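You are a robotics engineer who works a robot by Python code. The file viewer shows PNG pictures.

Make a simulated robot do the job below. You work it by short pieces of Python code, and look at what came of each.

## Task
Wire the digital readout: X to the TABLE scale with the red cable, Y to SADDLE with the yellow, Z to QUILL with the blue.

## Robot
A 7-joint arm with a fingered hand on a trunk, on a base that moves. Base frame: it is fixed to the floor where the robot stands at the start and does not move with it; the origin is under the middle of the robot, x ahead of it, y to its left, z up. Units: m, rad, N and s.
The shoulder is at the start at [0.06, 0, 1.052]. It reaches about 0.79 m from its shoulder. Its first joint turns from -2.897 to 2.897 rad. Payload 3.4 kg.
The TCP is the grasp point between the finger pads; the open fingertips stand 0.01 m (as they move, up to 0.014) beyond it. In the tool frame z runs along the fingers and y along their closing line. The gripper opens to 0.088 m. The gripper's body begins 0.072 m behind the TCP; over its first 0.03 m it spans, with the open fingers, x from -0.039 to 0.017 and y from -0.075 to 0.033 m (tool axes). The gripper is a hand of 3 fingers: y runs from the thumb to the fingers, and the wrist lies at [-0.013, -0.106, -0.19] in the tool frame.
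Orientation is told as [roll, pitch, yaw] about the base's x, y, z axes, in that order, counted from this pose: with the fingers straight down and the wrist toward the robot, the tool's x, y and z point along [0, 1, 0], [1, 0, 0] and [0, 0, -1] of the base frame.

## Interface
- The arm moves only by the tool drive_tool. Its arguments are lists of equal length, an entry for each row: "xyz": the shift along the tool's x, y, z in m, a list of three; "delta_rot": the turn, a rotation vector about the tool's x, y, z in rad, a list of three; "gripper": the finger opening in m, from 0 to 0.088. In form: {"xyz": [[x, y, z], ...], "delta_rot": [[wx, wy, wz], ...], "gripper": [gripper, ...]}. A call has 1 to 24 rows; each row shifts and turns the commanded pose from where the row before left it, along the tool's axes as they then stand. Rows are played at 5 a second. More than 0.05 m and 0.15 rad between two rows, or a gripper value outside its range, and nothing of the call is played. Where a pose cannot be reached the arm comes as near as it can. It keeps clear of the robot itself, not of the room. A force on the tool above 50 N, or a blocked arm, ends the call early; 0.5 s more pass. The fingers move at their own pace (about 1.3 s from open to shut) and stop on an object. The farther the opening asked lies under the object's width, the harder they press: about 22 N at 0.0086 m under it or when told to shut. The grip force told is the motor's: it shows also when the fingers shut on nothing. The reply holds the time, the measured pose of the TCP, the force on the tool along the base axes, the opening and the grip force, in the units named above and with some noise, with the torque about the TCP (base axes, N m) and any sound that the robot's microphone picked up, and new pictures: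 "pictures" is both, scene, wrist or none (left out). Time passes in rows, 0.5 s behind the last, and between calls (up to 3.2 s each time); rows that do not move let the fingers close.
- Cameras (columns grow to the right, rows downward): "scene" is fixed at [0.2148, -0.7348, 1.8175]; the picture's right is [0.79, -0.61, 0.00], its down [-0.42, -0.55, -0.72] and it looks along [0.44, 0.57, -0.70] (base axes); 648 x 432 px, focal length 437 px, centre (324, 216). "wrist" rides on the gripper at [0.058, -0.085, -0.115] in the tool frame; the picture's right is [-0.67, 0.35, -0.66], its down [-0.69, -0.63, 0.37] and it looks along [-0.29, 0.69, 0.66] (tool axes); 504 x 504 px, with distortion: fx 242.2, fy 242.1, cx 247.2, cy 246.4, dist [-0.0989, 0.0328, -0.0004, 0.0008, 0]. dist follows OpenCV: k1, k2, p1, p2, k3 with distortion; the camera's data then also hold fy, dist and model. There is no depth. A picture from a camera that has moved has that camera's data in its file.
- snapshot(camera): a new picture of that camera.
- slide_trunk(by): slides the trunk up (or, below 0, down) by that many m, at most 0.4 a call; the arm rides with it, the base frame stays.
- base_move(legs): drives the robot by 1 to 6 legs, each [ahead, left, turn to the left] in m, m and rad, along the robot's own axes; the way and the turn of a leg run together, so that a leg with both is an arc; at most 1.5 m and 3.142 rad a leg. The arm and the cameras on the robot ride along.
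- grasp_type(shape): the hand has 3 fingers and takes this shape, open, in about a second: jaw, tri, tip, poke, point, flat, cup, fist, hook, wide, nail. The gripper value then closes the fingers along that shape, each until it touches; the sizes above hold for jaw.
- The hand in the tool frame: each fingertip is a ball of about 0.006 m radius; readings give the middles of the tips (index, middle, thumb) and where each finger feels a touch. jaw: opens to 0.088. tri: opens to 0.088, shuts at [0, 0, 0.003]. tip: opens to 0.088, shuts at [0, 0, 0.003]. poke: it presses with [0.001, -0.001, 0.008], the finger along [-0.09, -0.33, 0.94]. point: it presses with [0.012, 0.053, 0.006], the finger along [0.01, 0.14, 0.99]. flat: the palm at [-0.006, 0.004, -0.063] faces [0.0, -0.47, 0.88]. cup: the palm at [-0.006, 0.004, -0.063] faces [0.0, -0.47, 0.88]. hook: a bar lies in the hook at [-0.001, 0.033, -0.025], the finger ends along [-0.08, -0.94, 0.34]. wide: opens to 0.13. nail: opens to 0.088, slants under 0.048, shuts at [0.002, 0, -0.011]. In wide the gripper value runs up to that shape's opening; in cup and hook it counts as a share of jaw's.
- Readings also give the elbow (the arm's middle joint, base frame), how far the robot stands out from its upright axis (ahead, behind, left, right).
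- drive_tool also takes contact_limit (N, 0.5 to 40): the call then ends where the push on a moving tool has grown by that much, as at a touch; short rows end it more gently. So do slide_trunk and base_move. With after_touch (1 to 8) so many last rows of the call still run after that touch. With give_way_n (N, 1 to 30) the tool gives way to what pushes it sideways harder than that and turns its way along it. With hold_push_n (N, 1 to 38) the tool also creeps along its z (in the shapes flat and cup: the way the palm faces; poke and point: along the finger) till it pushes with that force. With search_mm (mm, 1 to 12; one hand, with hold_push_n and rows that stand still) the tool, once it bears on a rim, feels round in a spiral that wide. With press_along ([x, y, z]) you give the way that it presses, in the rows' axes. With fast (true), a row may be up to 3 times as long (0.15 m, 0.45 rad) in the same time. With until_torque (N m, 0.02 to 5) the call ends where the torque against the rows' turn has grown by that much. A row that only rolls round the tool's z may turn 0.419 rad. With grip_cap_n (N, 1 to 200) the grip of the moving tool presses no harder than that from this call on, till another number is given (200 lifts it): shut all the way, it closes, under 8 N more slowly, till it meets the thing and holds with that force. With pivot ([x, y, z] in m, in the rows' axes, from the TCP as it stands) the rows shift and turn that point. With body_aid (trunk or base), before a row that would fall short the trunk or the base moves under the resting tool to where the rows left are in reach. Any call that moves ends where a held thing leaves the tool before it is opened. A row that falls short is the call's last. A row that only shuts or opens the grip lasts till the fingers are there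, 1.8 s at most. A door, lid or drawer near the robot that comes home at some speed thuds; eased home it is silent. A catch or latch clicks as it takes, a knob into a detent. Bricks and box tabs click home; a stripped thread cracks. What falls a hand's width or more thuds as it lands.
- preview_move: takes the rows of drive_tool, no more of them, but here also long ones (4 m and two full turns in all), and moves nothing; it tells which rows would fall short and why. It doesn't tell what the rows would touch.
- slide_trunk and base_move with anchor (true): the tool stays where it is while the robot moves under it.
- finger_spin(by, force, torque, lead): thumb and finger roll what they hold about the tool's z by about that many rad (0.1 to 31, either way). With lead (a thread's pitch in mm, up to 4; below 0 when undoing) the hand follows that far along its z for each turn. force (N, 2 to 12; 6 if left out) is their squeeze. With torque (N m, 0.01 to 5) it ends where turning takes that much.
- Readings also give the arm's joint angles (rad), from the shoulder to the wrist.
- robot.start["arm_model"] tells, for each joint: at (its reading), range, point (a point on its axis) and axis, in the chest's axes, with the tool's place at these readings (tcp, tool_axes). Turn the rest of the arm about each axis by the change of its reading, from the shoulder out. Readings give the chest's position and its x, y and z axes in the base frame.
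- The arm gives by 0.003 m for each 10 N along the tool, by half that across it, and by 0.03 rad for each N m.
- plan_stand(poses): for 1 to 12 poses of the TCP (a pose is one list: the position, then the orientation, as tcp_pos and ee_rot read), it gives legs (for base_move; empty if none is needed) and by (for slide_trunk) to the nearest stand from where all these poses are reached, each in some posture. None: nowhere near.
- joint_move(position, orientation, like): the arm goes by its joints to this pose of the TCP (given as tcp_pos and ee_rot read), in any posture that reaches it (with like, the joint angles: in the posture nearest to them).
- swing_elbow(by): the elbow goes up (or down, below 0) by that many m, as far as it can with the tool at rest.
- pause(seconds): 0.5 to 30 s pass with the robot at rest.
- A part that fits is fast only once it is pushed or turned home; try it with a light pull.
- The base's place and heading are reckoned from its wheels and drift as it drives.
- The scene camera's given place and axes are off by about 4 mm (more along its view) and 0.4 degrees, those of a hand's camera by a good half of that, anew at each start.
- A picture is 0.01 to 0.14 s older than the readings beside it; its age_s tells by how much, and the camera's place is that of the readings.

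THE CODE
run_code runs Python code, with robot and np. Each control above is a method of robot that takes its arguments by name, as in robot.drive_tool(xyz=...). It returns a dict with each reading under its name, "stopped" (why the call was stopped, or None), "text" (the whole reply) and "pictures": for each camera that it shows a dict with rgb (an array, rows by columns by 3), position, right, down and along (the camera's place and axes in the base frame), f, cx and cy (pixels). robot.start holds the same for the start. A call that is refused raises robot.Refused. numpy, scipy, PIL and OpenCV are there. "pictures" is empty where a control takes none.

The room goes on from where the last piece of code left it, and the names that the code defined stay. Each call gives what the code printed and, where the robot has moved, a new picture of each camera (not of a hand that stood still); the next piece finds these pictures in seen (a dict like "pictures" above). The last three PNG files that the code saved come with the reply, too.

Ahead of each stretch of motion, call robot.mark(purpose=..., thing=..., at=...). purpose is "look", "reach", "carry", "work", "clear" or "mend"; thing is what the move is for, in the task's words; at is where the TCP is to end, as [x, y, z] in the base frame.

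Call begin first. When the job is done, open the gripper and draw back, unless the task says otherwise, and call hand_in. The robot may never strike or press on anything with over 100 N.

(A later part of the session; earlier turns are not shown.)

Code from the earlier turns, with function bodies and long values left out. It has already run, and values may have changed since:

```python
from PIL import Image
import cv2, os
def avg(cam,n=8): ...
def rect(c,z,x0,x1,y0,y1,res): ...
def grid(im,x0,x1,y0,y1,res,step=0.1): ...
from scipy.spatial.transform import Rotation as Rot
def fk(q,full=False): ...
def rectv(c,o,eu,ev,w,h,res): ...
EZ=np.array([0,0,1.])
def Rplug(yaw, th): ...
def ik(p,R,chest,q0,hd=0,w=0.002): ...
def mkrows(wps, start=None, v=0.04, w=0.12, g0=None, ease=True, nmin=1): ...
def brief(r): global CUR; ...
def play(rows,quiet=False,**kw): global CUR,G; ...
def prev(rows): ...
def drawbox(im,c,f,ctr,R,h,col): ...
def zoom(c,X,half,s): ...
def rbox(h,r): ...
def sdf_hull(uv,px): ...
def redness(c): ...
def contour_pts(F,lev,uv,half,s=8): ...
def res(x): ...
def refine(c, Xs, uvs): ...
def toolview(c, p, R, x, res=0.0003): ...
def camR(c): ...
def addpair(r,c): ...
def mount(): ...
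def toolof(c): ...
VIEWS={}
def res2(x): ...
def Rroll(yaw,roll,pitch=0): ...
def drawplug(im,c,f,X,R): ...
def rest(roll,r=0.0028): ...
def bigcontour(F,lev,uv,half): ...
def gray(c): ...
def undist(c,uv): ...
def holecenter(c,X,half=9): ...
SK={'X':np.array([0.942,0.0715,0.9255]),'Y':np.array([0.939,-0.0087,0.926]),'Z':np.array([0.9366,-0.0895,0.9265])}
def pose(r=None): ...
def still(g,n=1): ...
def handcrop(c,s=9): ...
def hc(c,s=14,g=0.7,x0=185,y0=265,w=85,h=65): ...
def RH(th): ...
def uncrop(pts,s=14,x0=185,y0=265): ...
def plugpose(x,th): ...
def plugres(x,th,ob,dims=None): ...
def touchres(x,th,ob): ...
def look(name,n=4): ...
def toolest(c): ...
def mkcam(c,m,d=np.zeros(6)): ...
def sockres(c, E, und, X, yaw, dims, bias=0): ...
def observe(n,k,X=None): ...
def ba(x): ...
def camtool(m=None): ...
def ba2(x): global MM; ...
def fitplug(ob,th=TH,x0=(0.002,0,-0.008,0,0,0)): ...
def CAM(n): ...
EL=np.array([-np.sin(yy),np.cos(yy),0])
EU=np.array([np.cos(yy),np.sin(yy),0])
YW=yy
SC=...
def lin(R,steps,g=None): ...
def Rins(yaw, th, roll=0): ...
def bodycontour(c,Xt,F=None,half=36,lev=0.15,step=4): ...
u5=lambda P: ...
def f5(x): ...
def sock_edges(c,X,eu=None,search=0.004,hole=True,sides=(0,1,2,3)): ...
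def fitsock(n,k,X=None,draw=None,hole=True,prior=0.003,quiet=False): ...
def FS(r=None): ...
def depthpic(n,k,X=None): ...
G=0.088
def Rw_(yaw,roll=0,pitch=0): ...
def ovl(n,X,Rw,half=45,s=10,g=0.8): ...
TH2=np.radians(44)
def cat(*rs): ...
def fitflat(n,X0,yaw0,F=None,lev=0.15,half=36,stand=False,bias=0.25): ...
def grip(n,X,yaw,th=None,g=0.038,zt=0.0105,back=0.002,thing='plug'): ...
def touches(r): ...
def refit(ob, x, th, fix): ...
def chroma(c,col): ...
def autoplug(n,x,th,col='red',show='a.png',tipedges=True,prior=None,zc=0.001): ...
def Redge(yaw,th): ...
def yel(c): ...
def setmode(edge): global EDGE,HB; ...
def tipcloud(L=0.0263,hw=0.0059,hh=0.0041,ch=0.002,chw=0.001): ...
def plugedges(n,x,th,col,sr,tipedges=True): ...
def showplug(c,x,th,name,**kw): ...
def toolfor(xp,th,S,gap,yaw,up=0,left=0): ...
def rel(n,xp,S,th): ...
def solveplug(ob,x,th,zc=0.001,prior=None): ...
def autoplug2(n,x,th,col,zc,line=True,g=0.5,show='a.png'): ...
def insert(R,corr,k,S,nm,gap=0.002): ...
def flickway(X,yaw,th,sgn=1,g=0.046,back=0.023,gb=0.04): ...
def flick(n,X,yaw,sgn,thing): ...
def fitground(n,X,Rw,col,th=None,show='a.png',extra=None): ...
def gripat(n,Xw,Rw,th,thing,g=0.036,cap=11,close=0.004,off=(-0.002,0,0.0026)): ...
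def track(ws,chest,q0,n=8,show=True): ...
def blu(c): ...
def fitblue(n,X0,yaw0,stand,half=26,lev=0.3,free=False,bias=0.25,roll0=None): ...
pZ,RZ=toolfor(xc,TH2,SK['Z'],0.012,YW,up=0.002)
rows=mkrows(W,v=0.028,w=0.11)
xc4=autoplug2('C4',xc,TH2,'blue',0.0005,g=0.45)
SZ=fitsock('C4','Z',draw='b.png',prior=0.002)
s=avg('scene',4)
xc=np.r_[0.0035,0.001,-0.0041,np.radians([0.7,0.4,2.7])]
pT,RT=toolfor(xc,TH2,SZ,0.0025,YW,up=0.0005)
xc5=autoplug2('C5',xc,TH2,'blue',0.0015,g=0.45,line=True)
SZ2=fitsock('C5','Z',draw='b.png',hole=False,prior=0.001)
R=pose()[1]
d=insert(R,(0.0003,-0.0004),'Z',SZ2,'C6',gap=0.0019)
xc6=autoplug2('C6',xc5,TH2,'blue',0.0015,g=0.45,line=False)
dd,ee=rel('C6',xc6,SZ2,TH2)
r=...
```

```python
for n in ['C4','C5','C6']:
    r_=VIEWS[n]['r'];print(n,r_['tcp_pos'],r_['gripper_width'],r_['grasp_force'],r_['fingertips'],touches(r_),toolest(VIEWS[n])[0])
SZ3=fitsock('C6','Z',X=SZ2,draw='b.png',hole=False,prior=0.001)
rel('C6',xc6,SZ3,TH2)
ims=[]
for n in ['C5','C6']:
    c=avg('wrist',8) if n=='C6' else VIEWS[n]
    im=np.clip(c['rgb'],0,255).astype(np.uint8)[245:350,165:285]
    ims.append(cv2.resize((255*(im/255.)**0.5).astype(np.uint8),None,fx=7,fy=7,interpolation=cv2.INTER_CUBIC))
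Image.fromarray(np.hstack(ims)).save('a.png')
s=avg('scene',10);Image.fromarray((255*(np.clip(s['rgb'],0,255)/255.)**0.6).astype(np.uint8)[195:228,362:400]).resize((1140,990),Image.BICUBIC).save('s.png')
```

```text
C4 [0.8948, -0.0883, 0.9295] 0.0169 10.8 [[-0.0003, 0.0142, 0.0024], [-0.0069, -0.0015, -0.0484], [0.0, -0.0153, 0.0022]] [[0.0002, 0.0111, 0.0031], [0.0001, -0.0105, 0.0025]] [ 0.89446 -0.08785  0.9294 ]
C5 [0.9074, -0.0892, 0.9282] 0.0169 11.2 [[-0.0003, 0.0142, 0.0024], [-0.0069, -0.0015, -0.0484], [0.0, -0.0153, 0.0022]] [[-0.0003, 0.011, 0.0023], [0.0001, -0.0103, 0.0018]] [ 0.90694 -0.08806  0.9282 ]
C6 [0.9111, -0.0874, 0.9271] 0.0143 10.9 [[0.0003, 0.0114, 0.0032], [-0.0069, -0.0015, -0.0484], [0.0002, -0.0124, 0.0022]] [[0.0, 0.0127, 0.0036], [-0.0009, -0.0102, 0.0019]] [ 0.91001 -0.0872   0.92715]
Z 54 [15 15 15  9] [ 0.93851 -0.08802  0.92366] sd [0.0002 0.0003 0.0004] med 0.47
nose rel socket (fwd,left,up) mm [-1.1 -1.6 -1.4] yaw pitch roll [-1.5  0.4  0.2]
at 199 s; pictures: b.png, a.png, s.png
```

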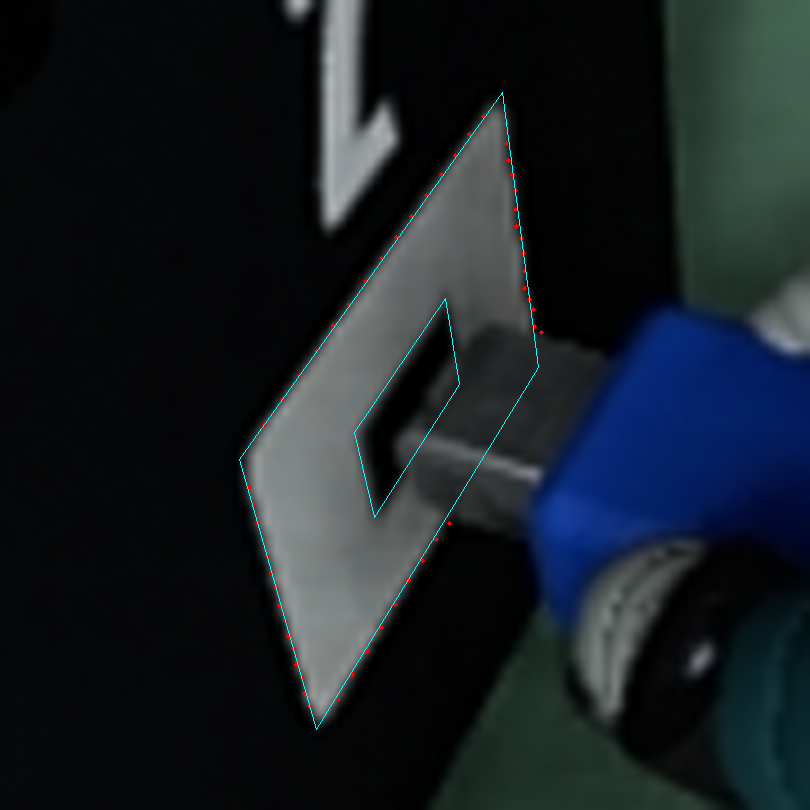

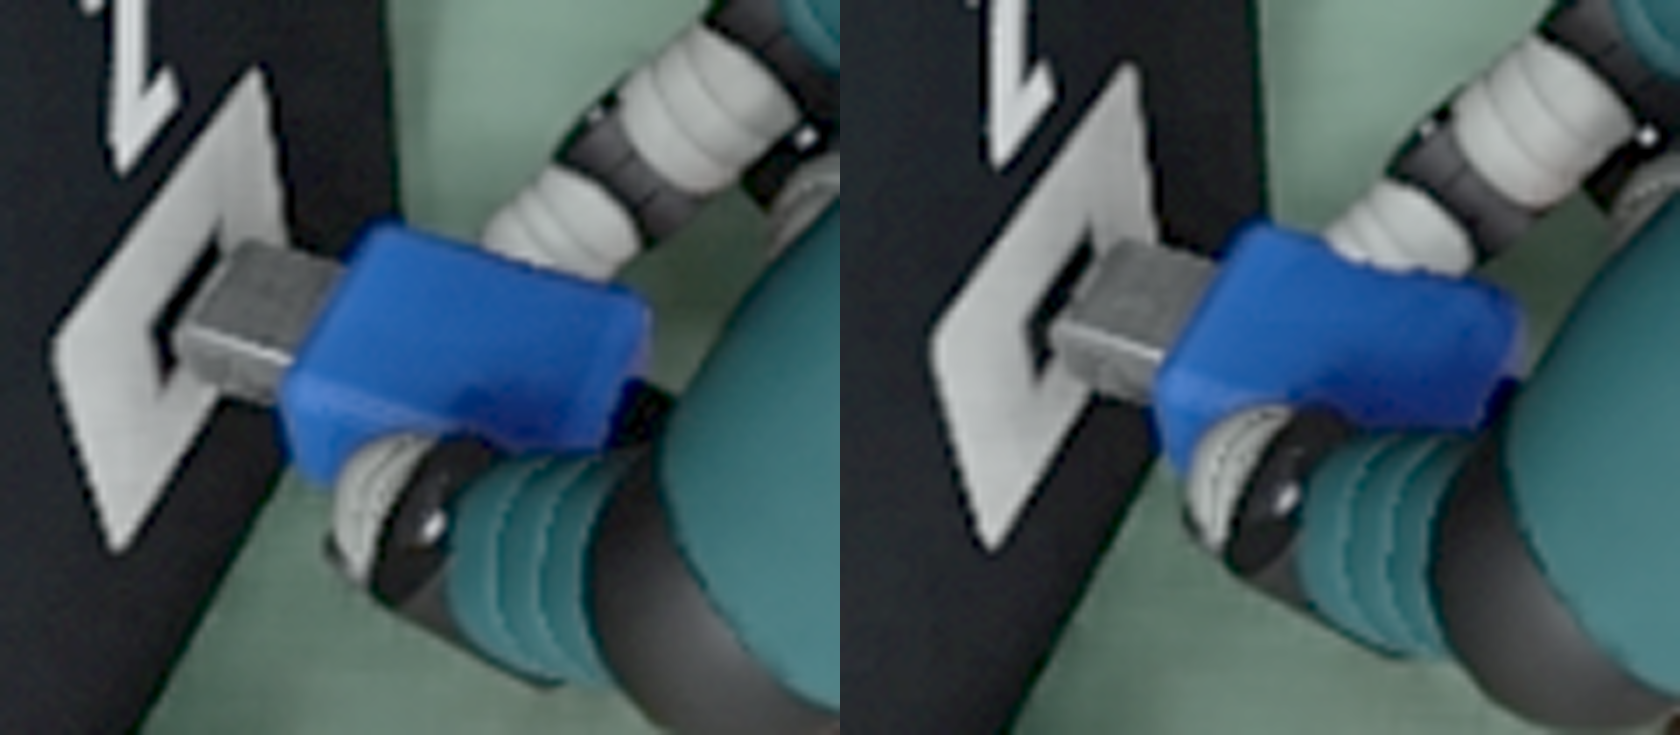

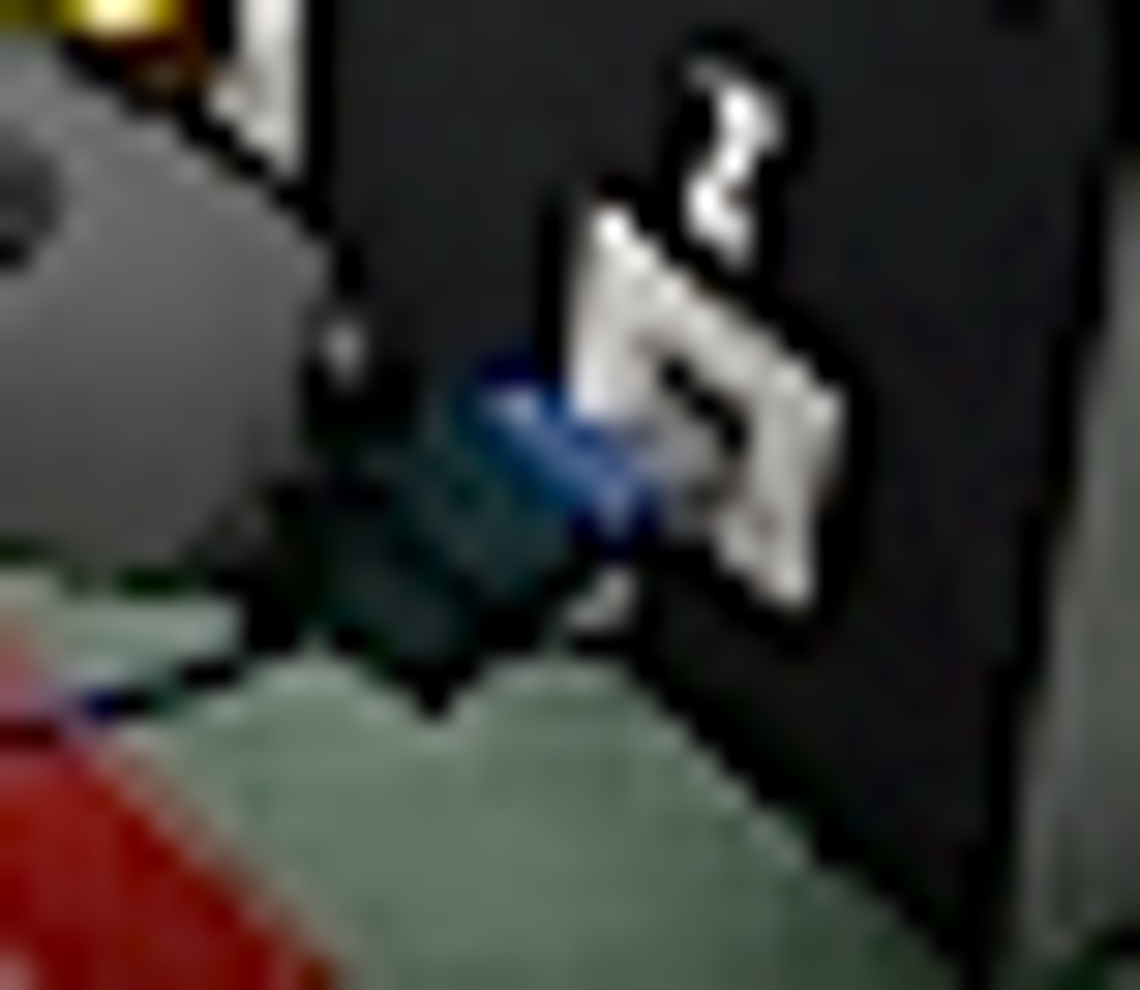

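```python
robot.mark(purpose='mend',thing='line the blue plug up with socket Z',at=(pose()[0]+0.0018*EL+0.0019*EZ).tolist())
r=play(lin(R,[(-0.0004,0.0018,0.0019)]))
look('C7')
xc7=autoplug2('C7',xc6,TH2,'blue',0.0015,g=0.45,line=True)
SZ4=fitsock('C7','Z',X=SZ2,draw='b.png',hole=False,prior=0.001)
rel('C7',xc7,SZ4,TH2); rel('C7',xc7,SZ2,TH2)
```

```text
time: 199.3
tcp_pos: [0.9098, -0.0872, 0.929]
ee_rot: [0.776, -0.045, -1.62]
contact_force: [-0.2, -0.2, -0.3]
moment: [-0.01, 0.03, 0.04]
gripper_width: 0.0137
grasp_force: 10.5
fingertips: [[0.0003, 0.0114, 0.0032], [-0.0069, -0.0015, -0.0484], [0.0008, -0.0118, 0.0011]]
touch: [[0.0, 0.012, 0.0036], -, [-0.0009, -0.0101, 0.0019]]
joint angles: [0.682, 1.267, 1.304, 1.59, 0.899, -1.55, -0.288]
joints allow a turn about the tool's z of: [4.014, -2.269]
C7 pos mm [ 1.  -0.6 -5. ] ypr [-1.2  0.9  1.9] bias 0.23 n 46 4 2
Z 52 [13 15 15  9] [ 0.93837 -0.08812  0.92319] sd [0.0002 0.0003 0.0004] med 0.4
nose rel socket (fwd,left,up) mm [-1.2 -0.6 -0.2] yaw pitch roll [-2.2  0.3 -0.7]
nose rel socket (fwd,left,up) mm [-1.6 -0.5 -0.7] yaw pitch roll [-2.2  0.3 -0.7]
at 199 s; pictures: scene, wrist, a.png, b.png
```

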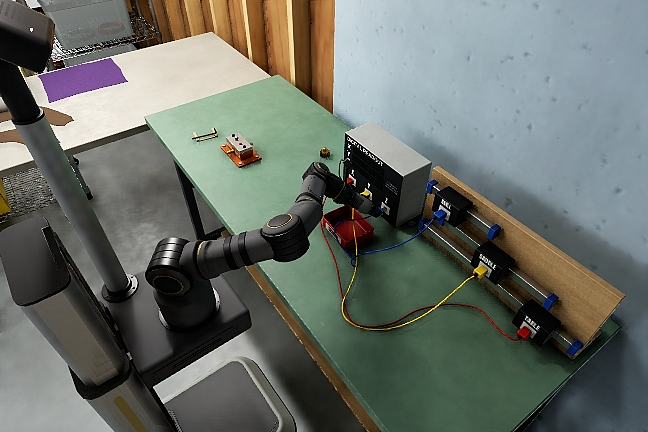

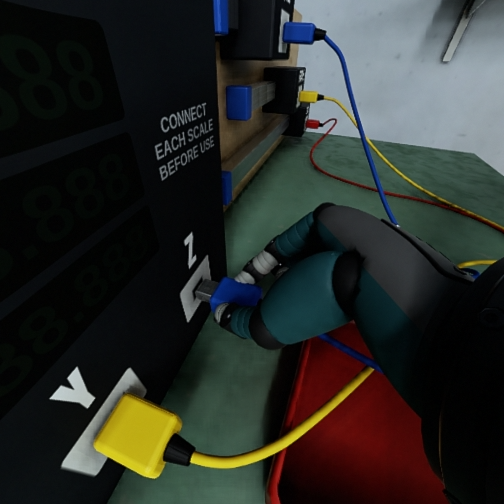

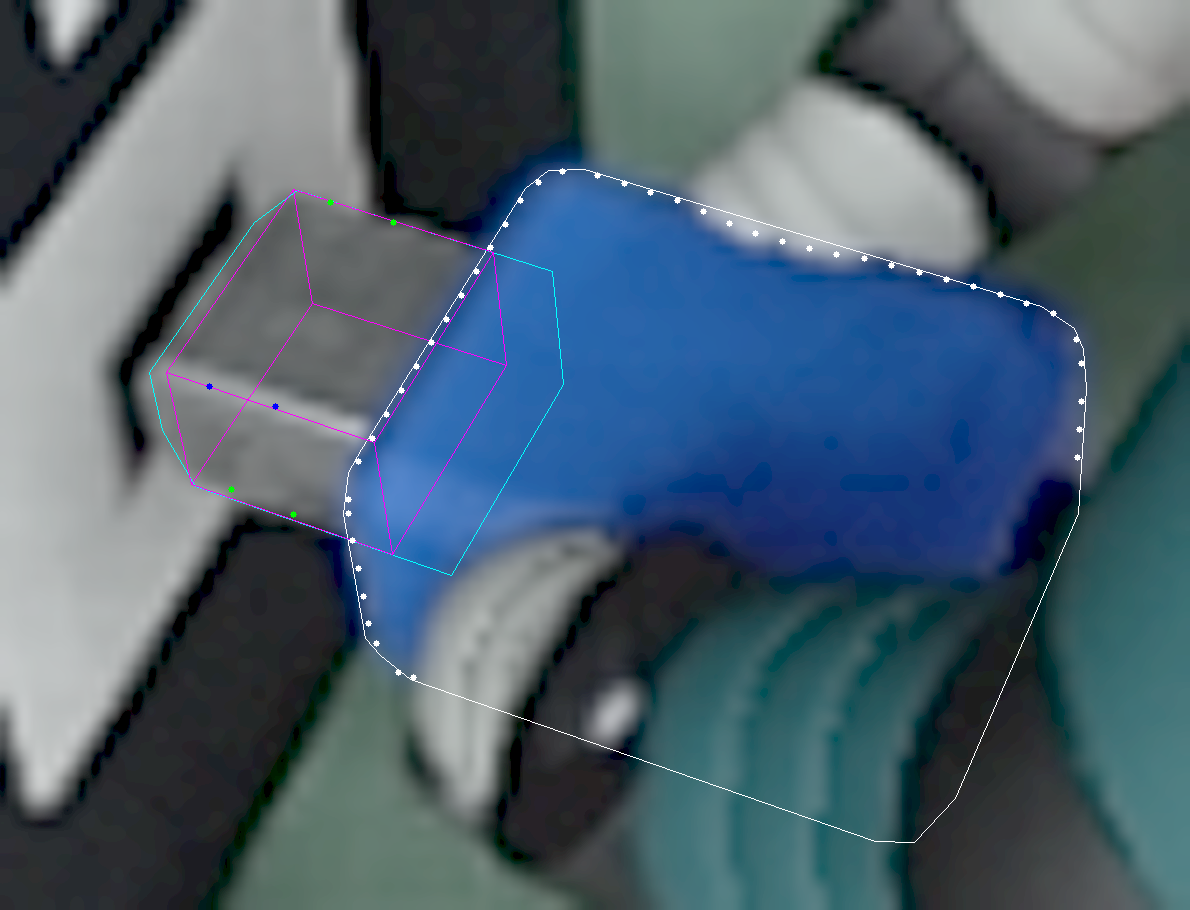

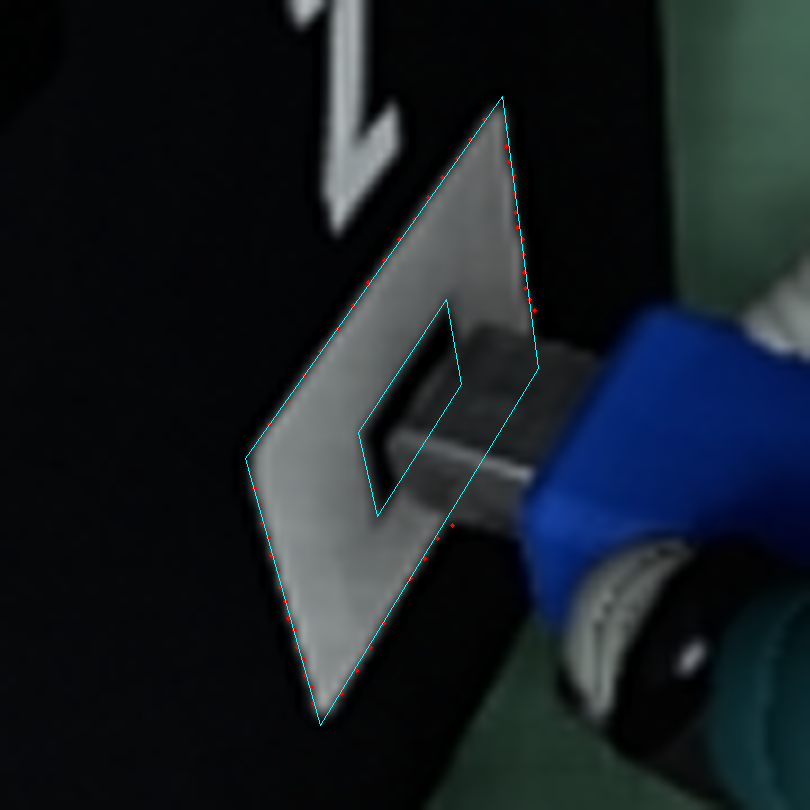

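```python
p0,R=pose()
robot.mark(purpose='work',thing='push blue plug into socket Z',at=(p0+0.014*EU).tolist())
dR=Rot.from_rotvec(np.radians(1.5)*EZ).as_matrix();R2=dR@R
r1=dict(xyz=[(R.T@(0.0005*EL+0.001*EZ)).tolist()],delta_rot=[Rot.from_matrix(R.T@R2).as_rotvec().tolist()],gripper=[G])
r=play(cat(r1,lin(R2,[(0.0012,0,0)]*2+[(0.0016,0,0)]*6)),contact_limit=4)
R=R2
print((pose()[0]-p0)@np.c_[EU,EL,EZ],FS())
look('C8')
xc8=autoplug2('C8',xc7,TH2,'blue',0.0015,g=0.45,line=False)
SZ5=fitsock('C8','Z',X=SZ4,draw='b.png',hole=False,prior=0.001)
rel('C8',xc8,SZ5,TH2)
```

```text
STOPPED stopped in row 8: the force on the tool changed by as much as was asked; the commanded pose now lies on the row's line, as far along as the tool got
time: 201.5
tcp_pos: [0.9151, -0.0867, 0.9297]
ee_rot: [0.774, -0.046, -1.594]
contact_force: [-2.2, -0.2, 0.6]
moment: [0.01, 0.01, -0.04]
gripper_width: 0.0138
grasp_force: 11.3
fingertips: [[0.0003, 0.0114, 0.0032], [-0.0069, -0.0015, -0.0484], [0.0004, -0.0116, 0.0025]]
touch: [[0.0, 0.0114, 0.0028], -, [0.0004, -0.0103, 0.0019]]
joint angles: [0.684, 1.262, 1.302, 1.583, 0.899, -1.52, -0.309]
joints allow a turn about the tool's z of: [4.014, -2.269]
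stopped in row 8: the force on the tool changed by as much as was asked; the commanded pose now lies on the row's line, as far along as the tool got
[0.00483 0.00098 0.00243] [-2.19217 -0.27273  0.6    ]
C8 pos mm [ 0.3 -0.2 -4.4] ypr [-0.5  2.   2.3] bias 0.25 n 45 4 0
Z 53 [14 15 15  9] [ 0.9388  -0.08779  0.92359] sd [0.0002 0.0003 0.0004] med 0.44
nose rel socket (fwd,left,up) mm [2.5 1.4 1.8] yaw pitch roll [ 0.   1.5 -0.3]
at 201 s; pictures: scene, wrist, a.png, b.png
```

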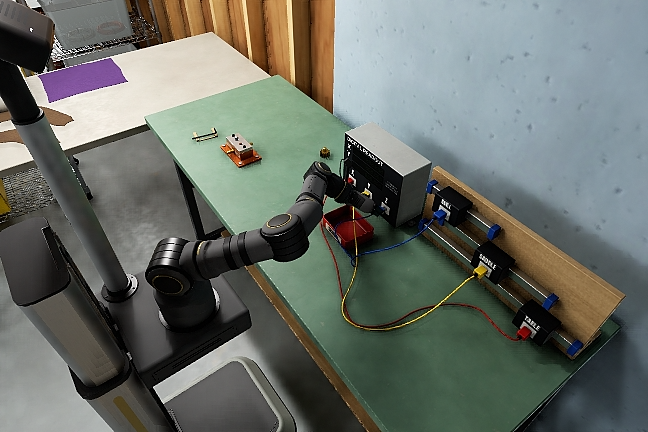

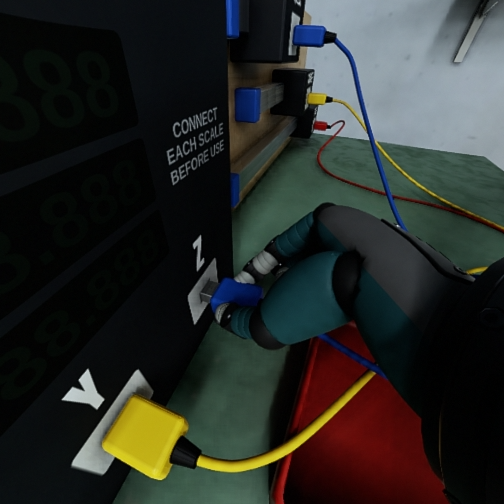

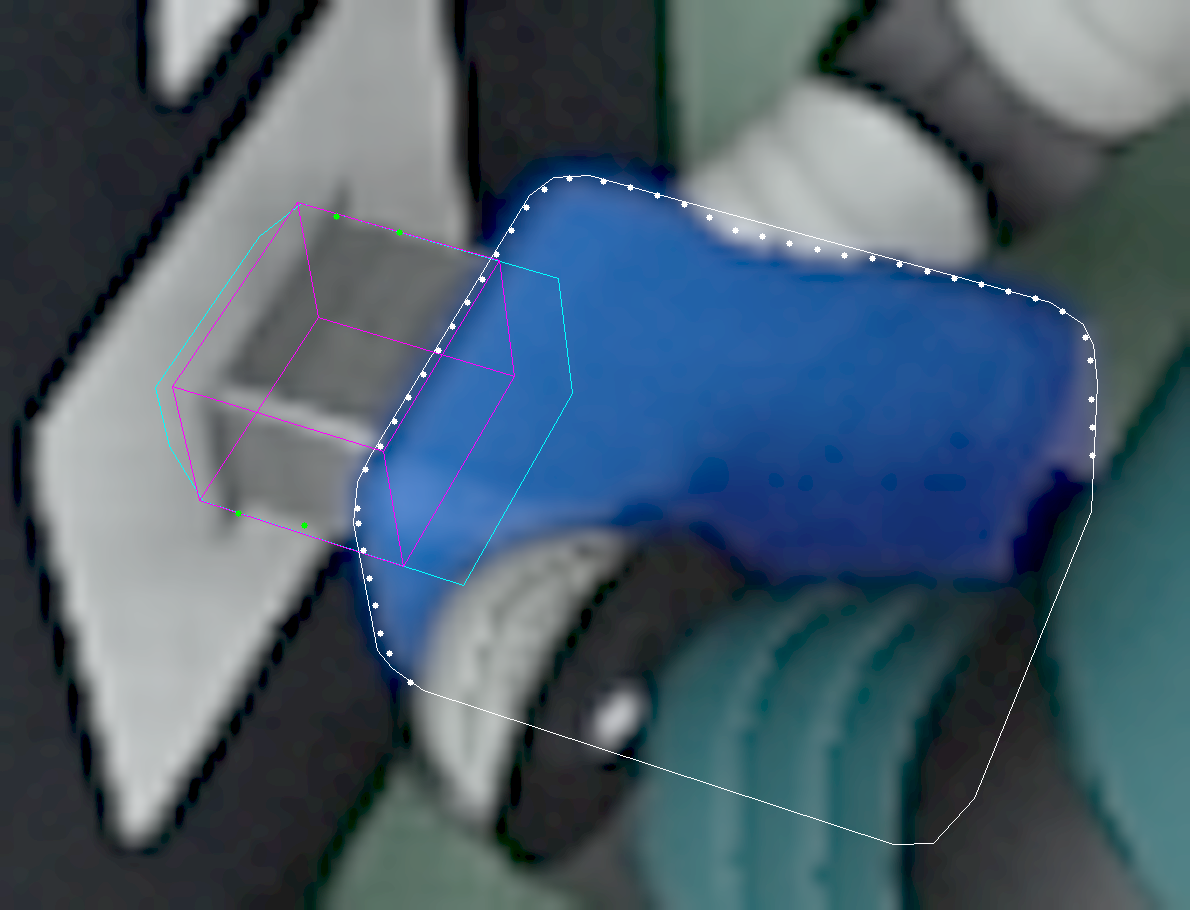

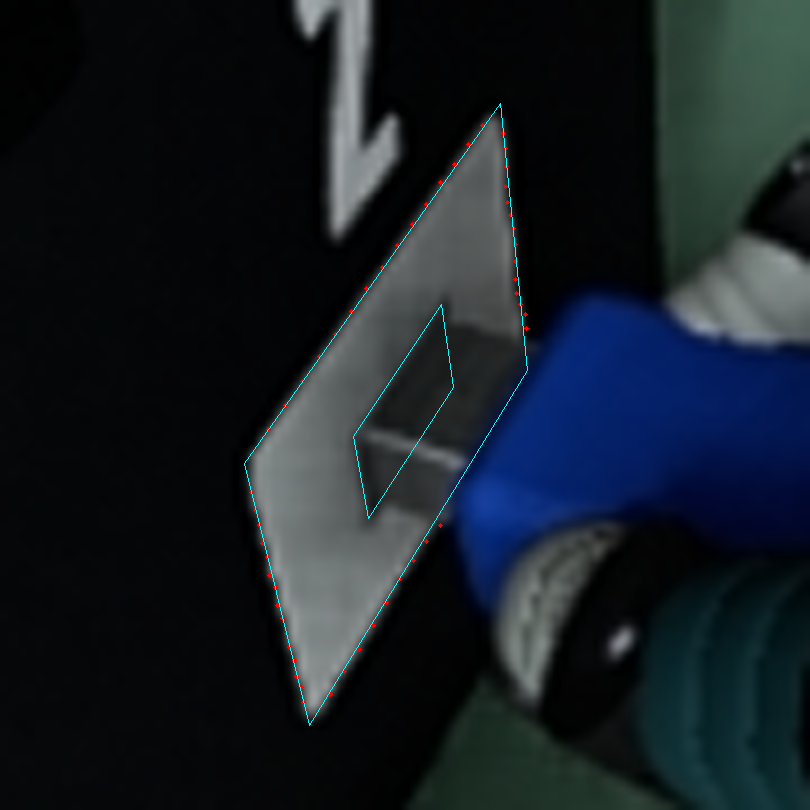

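```python
p0=pose()[0]
r=play(lin(R,[(0.0015,-0.0002,-0.0008)]+[(0.002,0,0)]*4+[(0.0015,0,0)]*5),contact_limit=19,grip_cap_n=18)
print((pose()[0]-p0)@np.c_[EU,EL,EZ],FS())
look('C9')
im,f=zoom(CAM('C9'),SZ5,55,9);Image.fromarray((255*(im/255.)**0.7).astype(np.uint8)).save('a.png')
```

```text
time: 203.9
tcp_pos: [0.9267, -0.0867, 0.9303]
ee_rot: [0.773, -0.043, -1.596]
contact_force: [-14.2, 0.2, -0.9]
moment: [0.03, 0.06, -0.12]
gripper_width: 0.0121
grasp_force: 17.4
fingertips: [[0.0003, 0.0114, 0.0032], [-0.0069, -0.0015, -0.0484], [-0.0026, -0.0101, 0.0018]]
touch: [[-0.0005, 0.0127, 0.0036], -, [-0.0017, -0.0094, 0.0019]]
joint angles: [0.646, 1.274, 1.288, 1.506, 0.902, -1.497, -0.339]
joints allow a turn about the tool's z of: [4.189, -2.269]
heard: snap
[ 0.0114  -0.00078  0.00046] [-14.19884  -0.27024  -0.9    ]
at 204 s; pictures: scene, wrist, a.png
```

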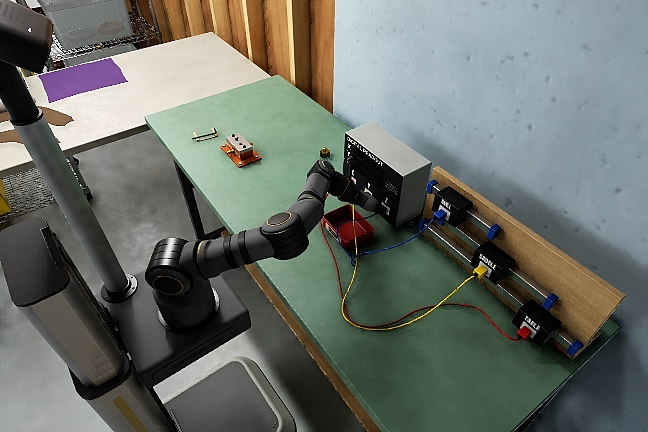

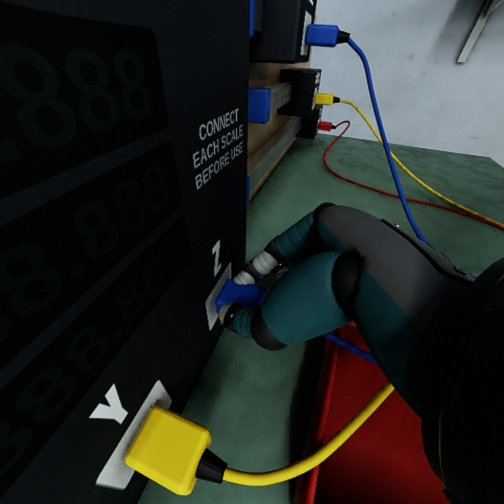

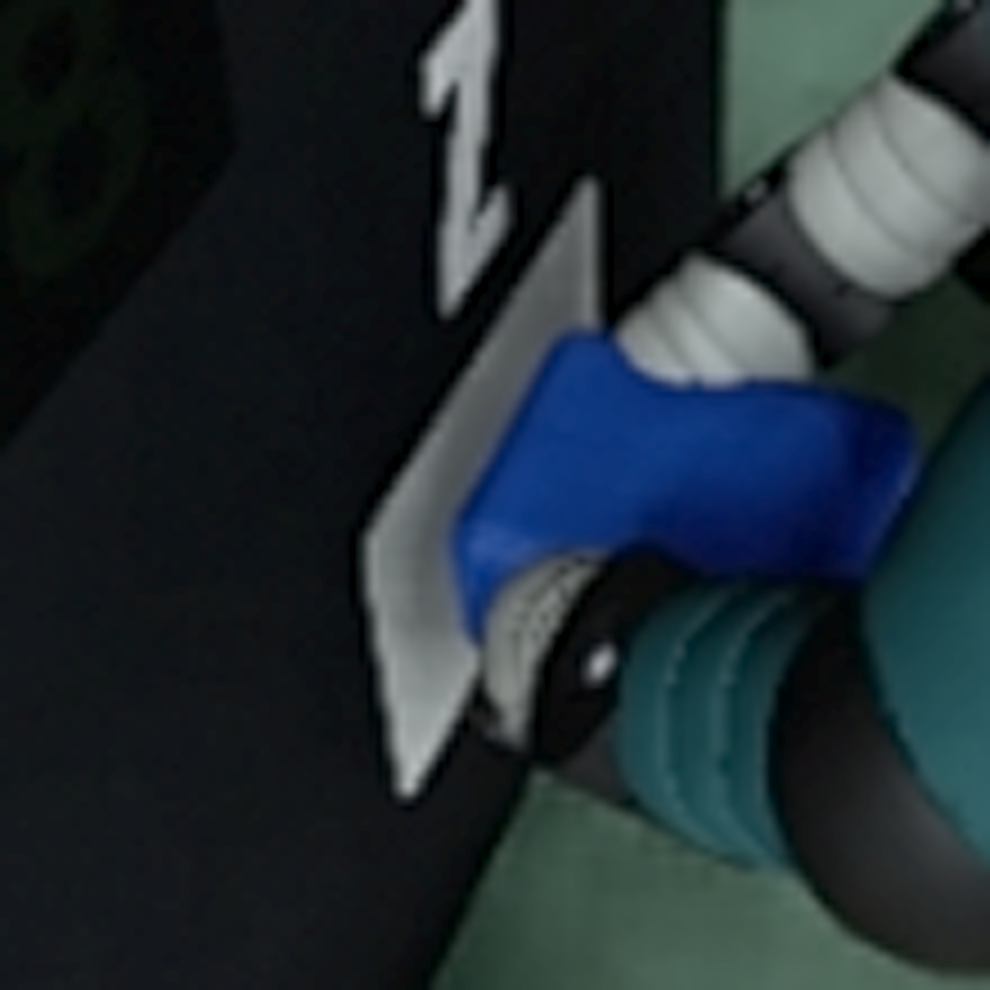

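```python
robot.mark(purpose='work',thing='light pull on the blue plug in Z',at=(pose()[0]-0.004*EU).tolist())
r=play(lin(R,[(-0.0039,0,0)]*3+[(0,0,0)]*2))
print(FS())
look('C10')
im,f=zoom(CAM('C10'),SZ5,55,9);Image.fromarray((255*(im/255.)**0.7).astype(np.uint8)).save('a.png')
```

```text
time: 205.1
tcp_pos: [0.9235, -0.0865, 0.9284]
ee_rot: [0.78, -0.044, -1.594]
contact_force: [6.2, 0.1, -0.6]
mean force: [5.87, 0.0, 0.14]
moment: [-0.06, -0.02, 0.0]
gripper_width: 0.012
grasp_force: 18.0
fingertips: [[0.0009, 0.0122, 0.0031], [-0.0069, -0.0015, -0.0484], [-0.0002, -0.012, 0.0025]]
touch: [[0.0014, 0.0121, 0.0029], -, [0.0007, -0.0097, 0.0021]]
joint angles: [0.667, 1.265, 1.288, 1.548, 0.897, -1.501, -0.316]
joints allow a turn about the tool's z of: [4.014, -2.269]
[5.86678 0.19434 0.14   ]
at 205 s; pictures: scene, wrist, a.png
```

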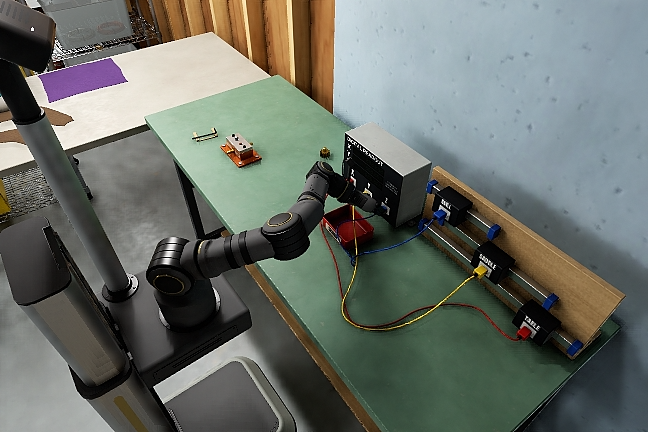

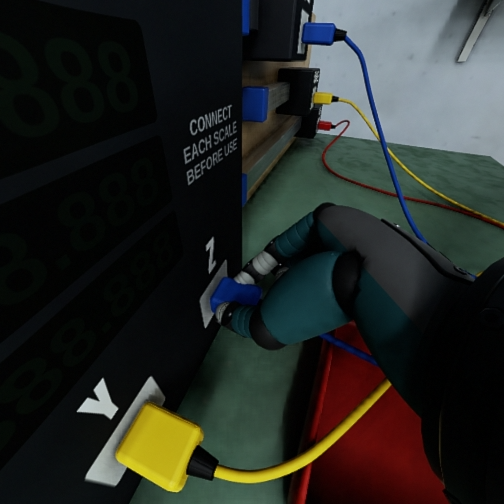

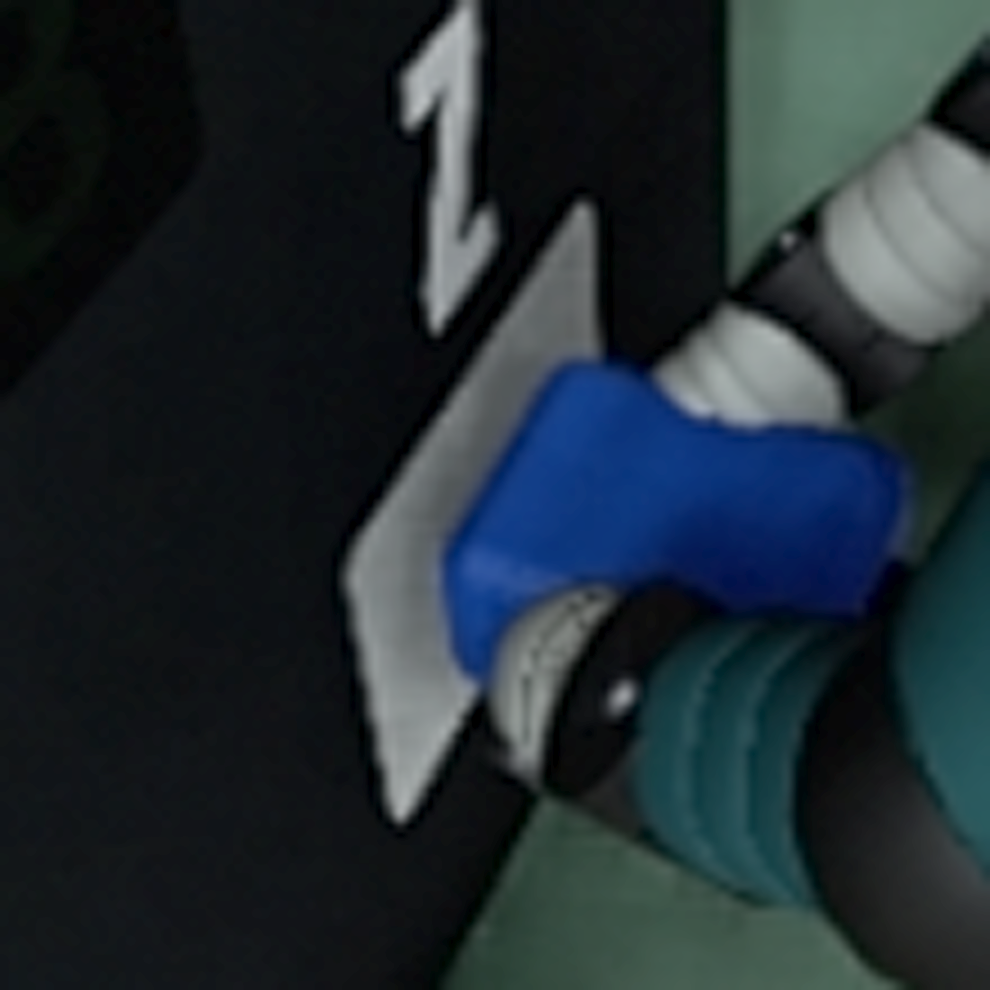

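```python
p,R=pose()
rows0=lin(R,[(0.0025,0,0),(0,0,0)]);rows0['gripper']=[G,0.038]
p1=p+0.0005*EU
pe=np.array([0.79,-0.085,1.07])
rows1=mkrows([(p1-0.010*EU+0.02*EZ,R,0.038),(p1-0.045*EU+0.06*EZ,R,0.055),(pe,Rplug(YW,TH2),0.088)],start=(p1,R),v=0.026,g0=0.038)
prev(cat(rows0,rows1))
robot.mark(purpose='clear',thing='blue plug in socket Z',at=pe.tolist())
r=play(cat(rows0,rows1))
c=look('END')
Image.fromarray((255*(np.clip(c['rgb'],0,255)/255.)**0.75).astype(np.uint8)).resize((1260,1260),Image.LANCZOS).save('w.png')
s=avg('scene',8);Image.fromarray(np.clip(s['rgb'],0,255).astype(np.uint8)[140:370,290:610]).resize((1440,1035),Image.LANCZOS).save('s.png')
```

```text
10 rows
every row is in reach
fingertips at the last pose, as now bent (base frame): [[0.792, -0.098, 1.069], [0.75, -0.082, 1.101], [0.791, -0.074, 1.069]]
time: 208.8
tcp_pos: [0.7892, -0.0863, 1.0709]
ee_rot: [0.764, -0.004, -1.602]
contact_force: [1.0, -0.1, -0.3]
moment: [0.0, 0.0, 0.01]
gripper_width: 0.0817
grasp_force: 0.1
fingertips: [[0.0001, 0.0481, 0.002], [-0.0075, -0.0028, -0.0397], [0.0002, -0.0498, 0.0007]]
joint angles: [1.126, 0.979, 1.808, 2.035, 1.264, -1.728, -0.36]
joints allow a turn about the tool's z of: [4.014, -5.411]
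at 210 s; pictures: scene, wrist, w.png, s.png
```

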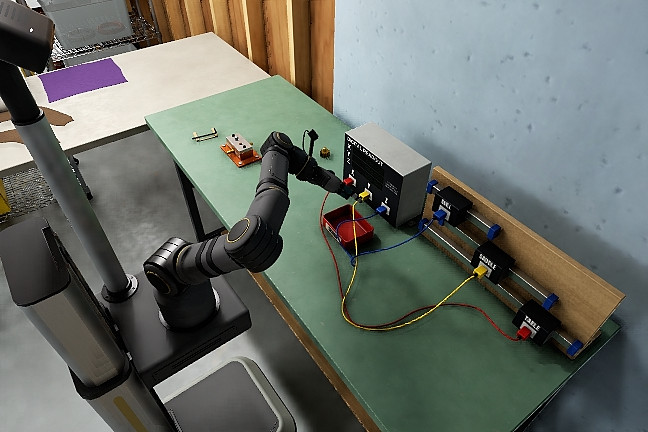

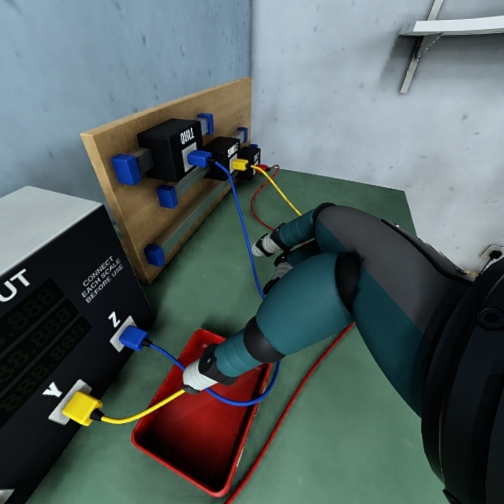

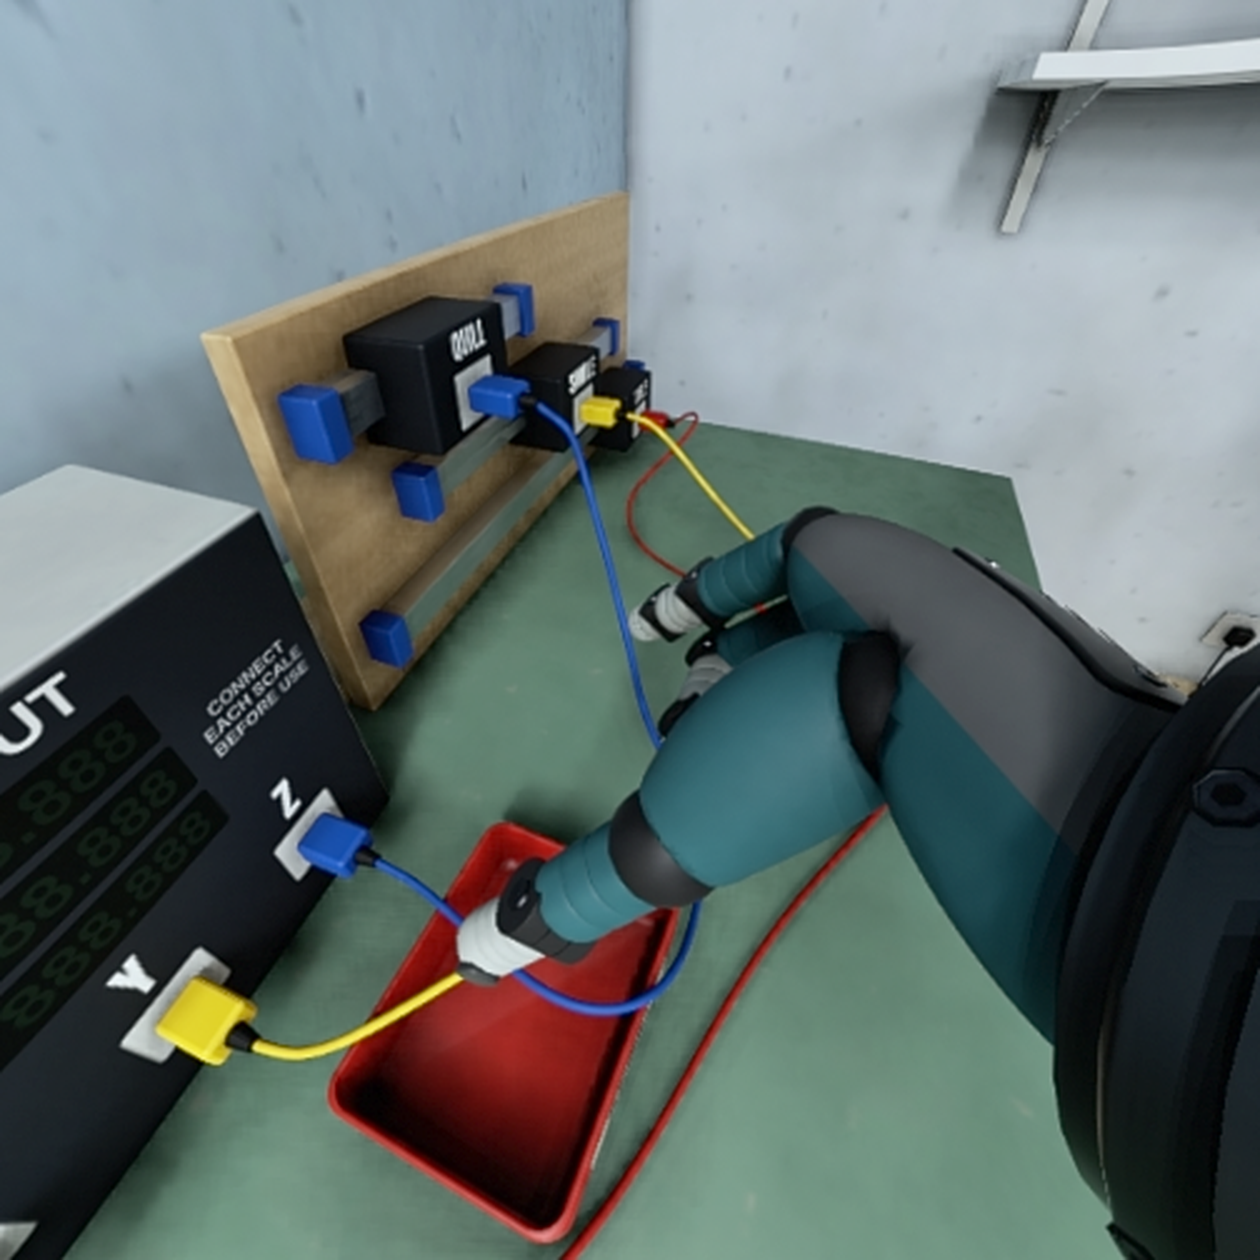

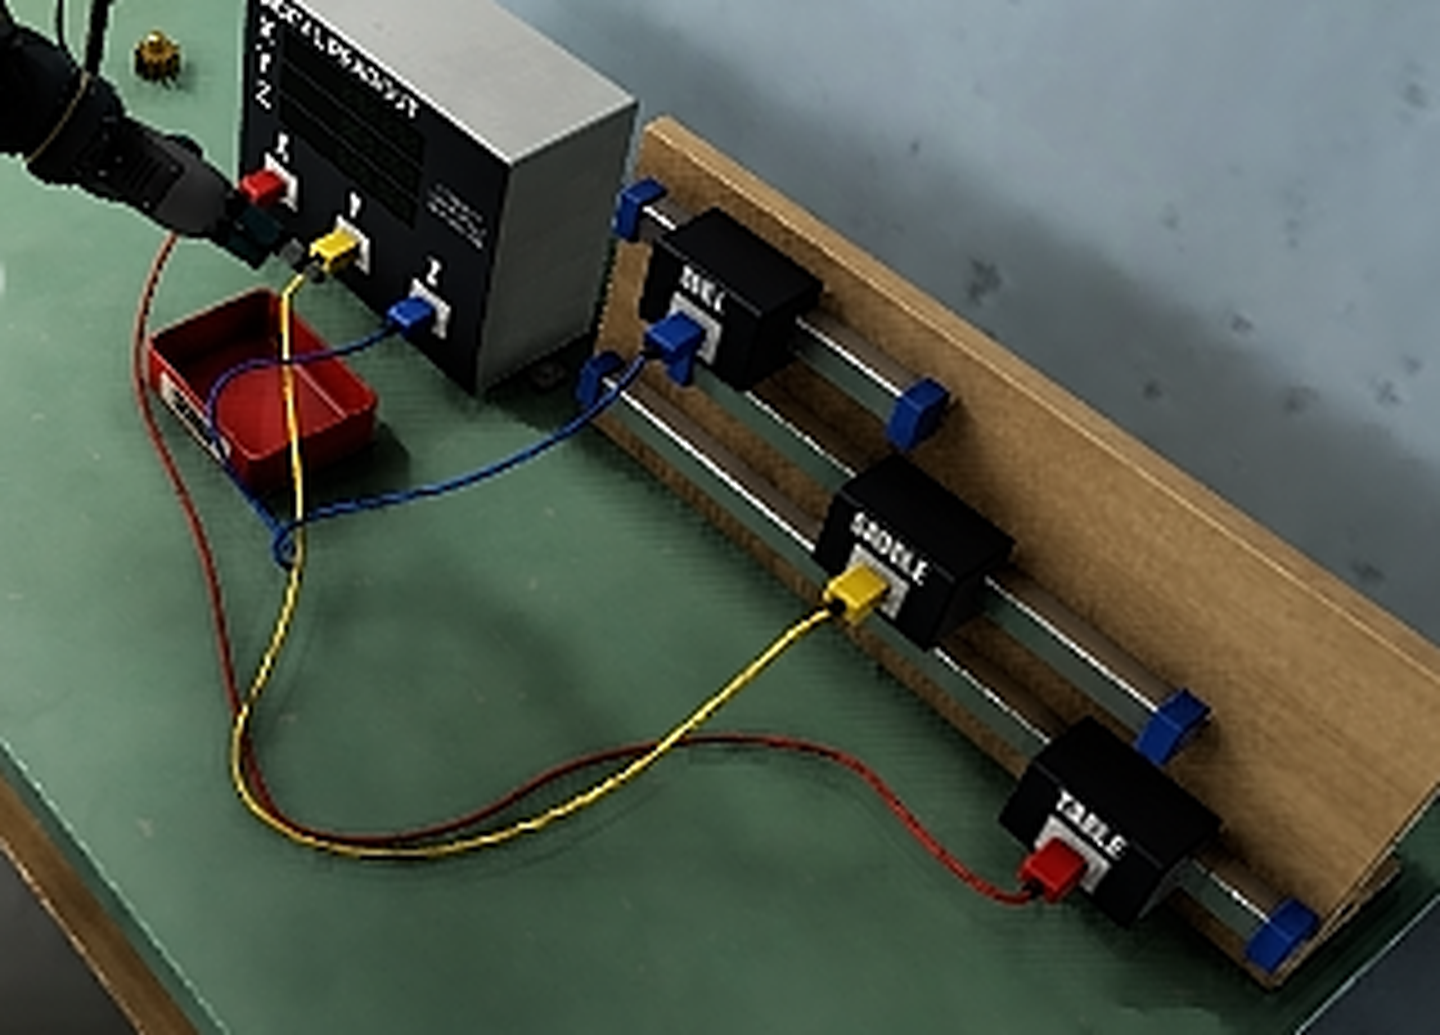

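```python
s0=dict(SC);s0['rgb']=np.array(robot.start['pictures']['scene']['rgb'])
s1=dict(SC);s1['rgb']=s['rgb']
a=[np.clip(grid(rect(c_,0.92,0.72,0.96,-0.19,0.06,0.0004),0.72,0.96,-0.19,0.06,0.0004,step=0.05),0,255).astype(np.uint8) for c_ in (s0,s1)]
Image.fromarray(np.hstack(a)).save('a.png')
Image.fromarray(np.vstack([np.clip(c_['rgb'],0,255).astype(np.uint8)[90:370,130:630] for c_ in (s0,s1)])).resize((1100,1232),Image.LANCZOS).save('b.png')
```

```text
at 210 s; pictures: a.png, b.png
```

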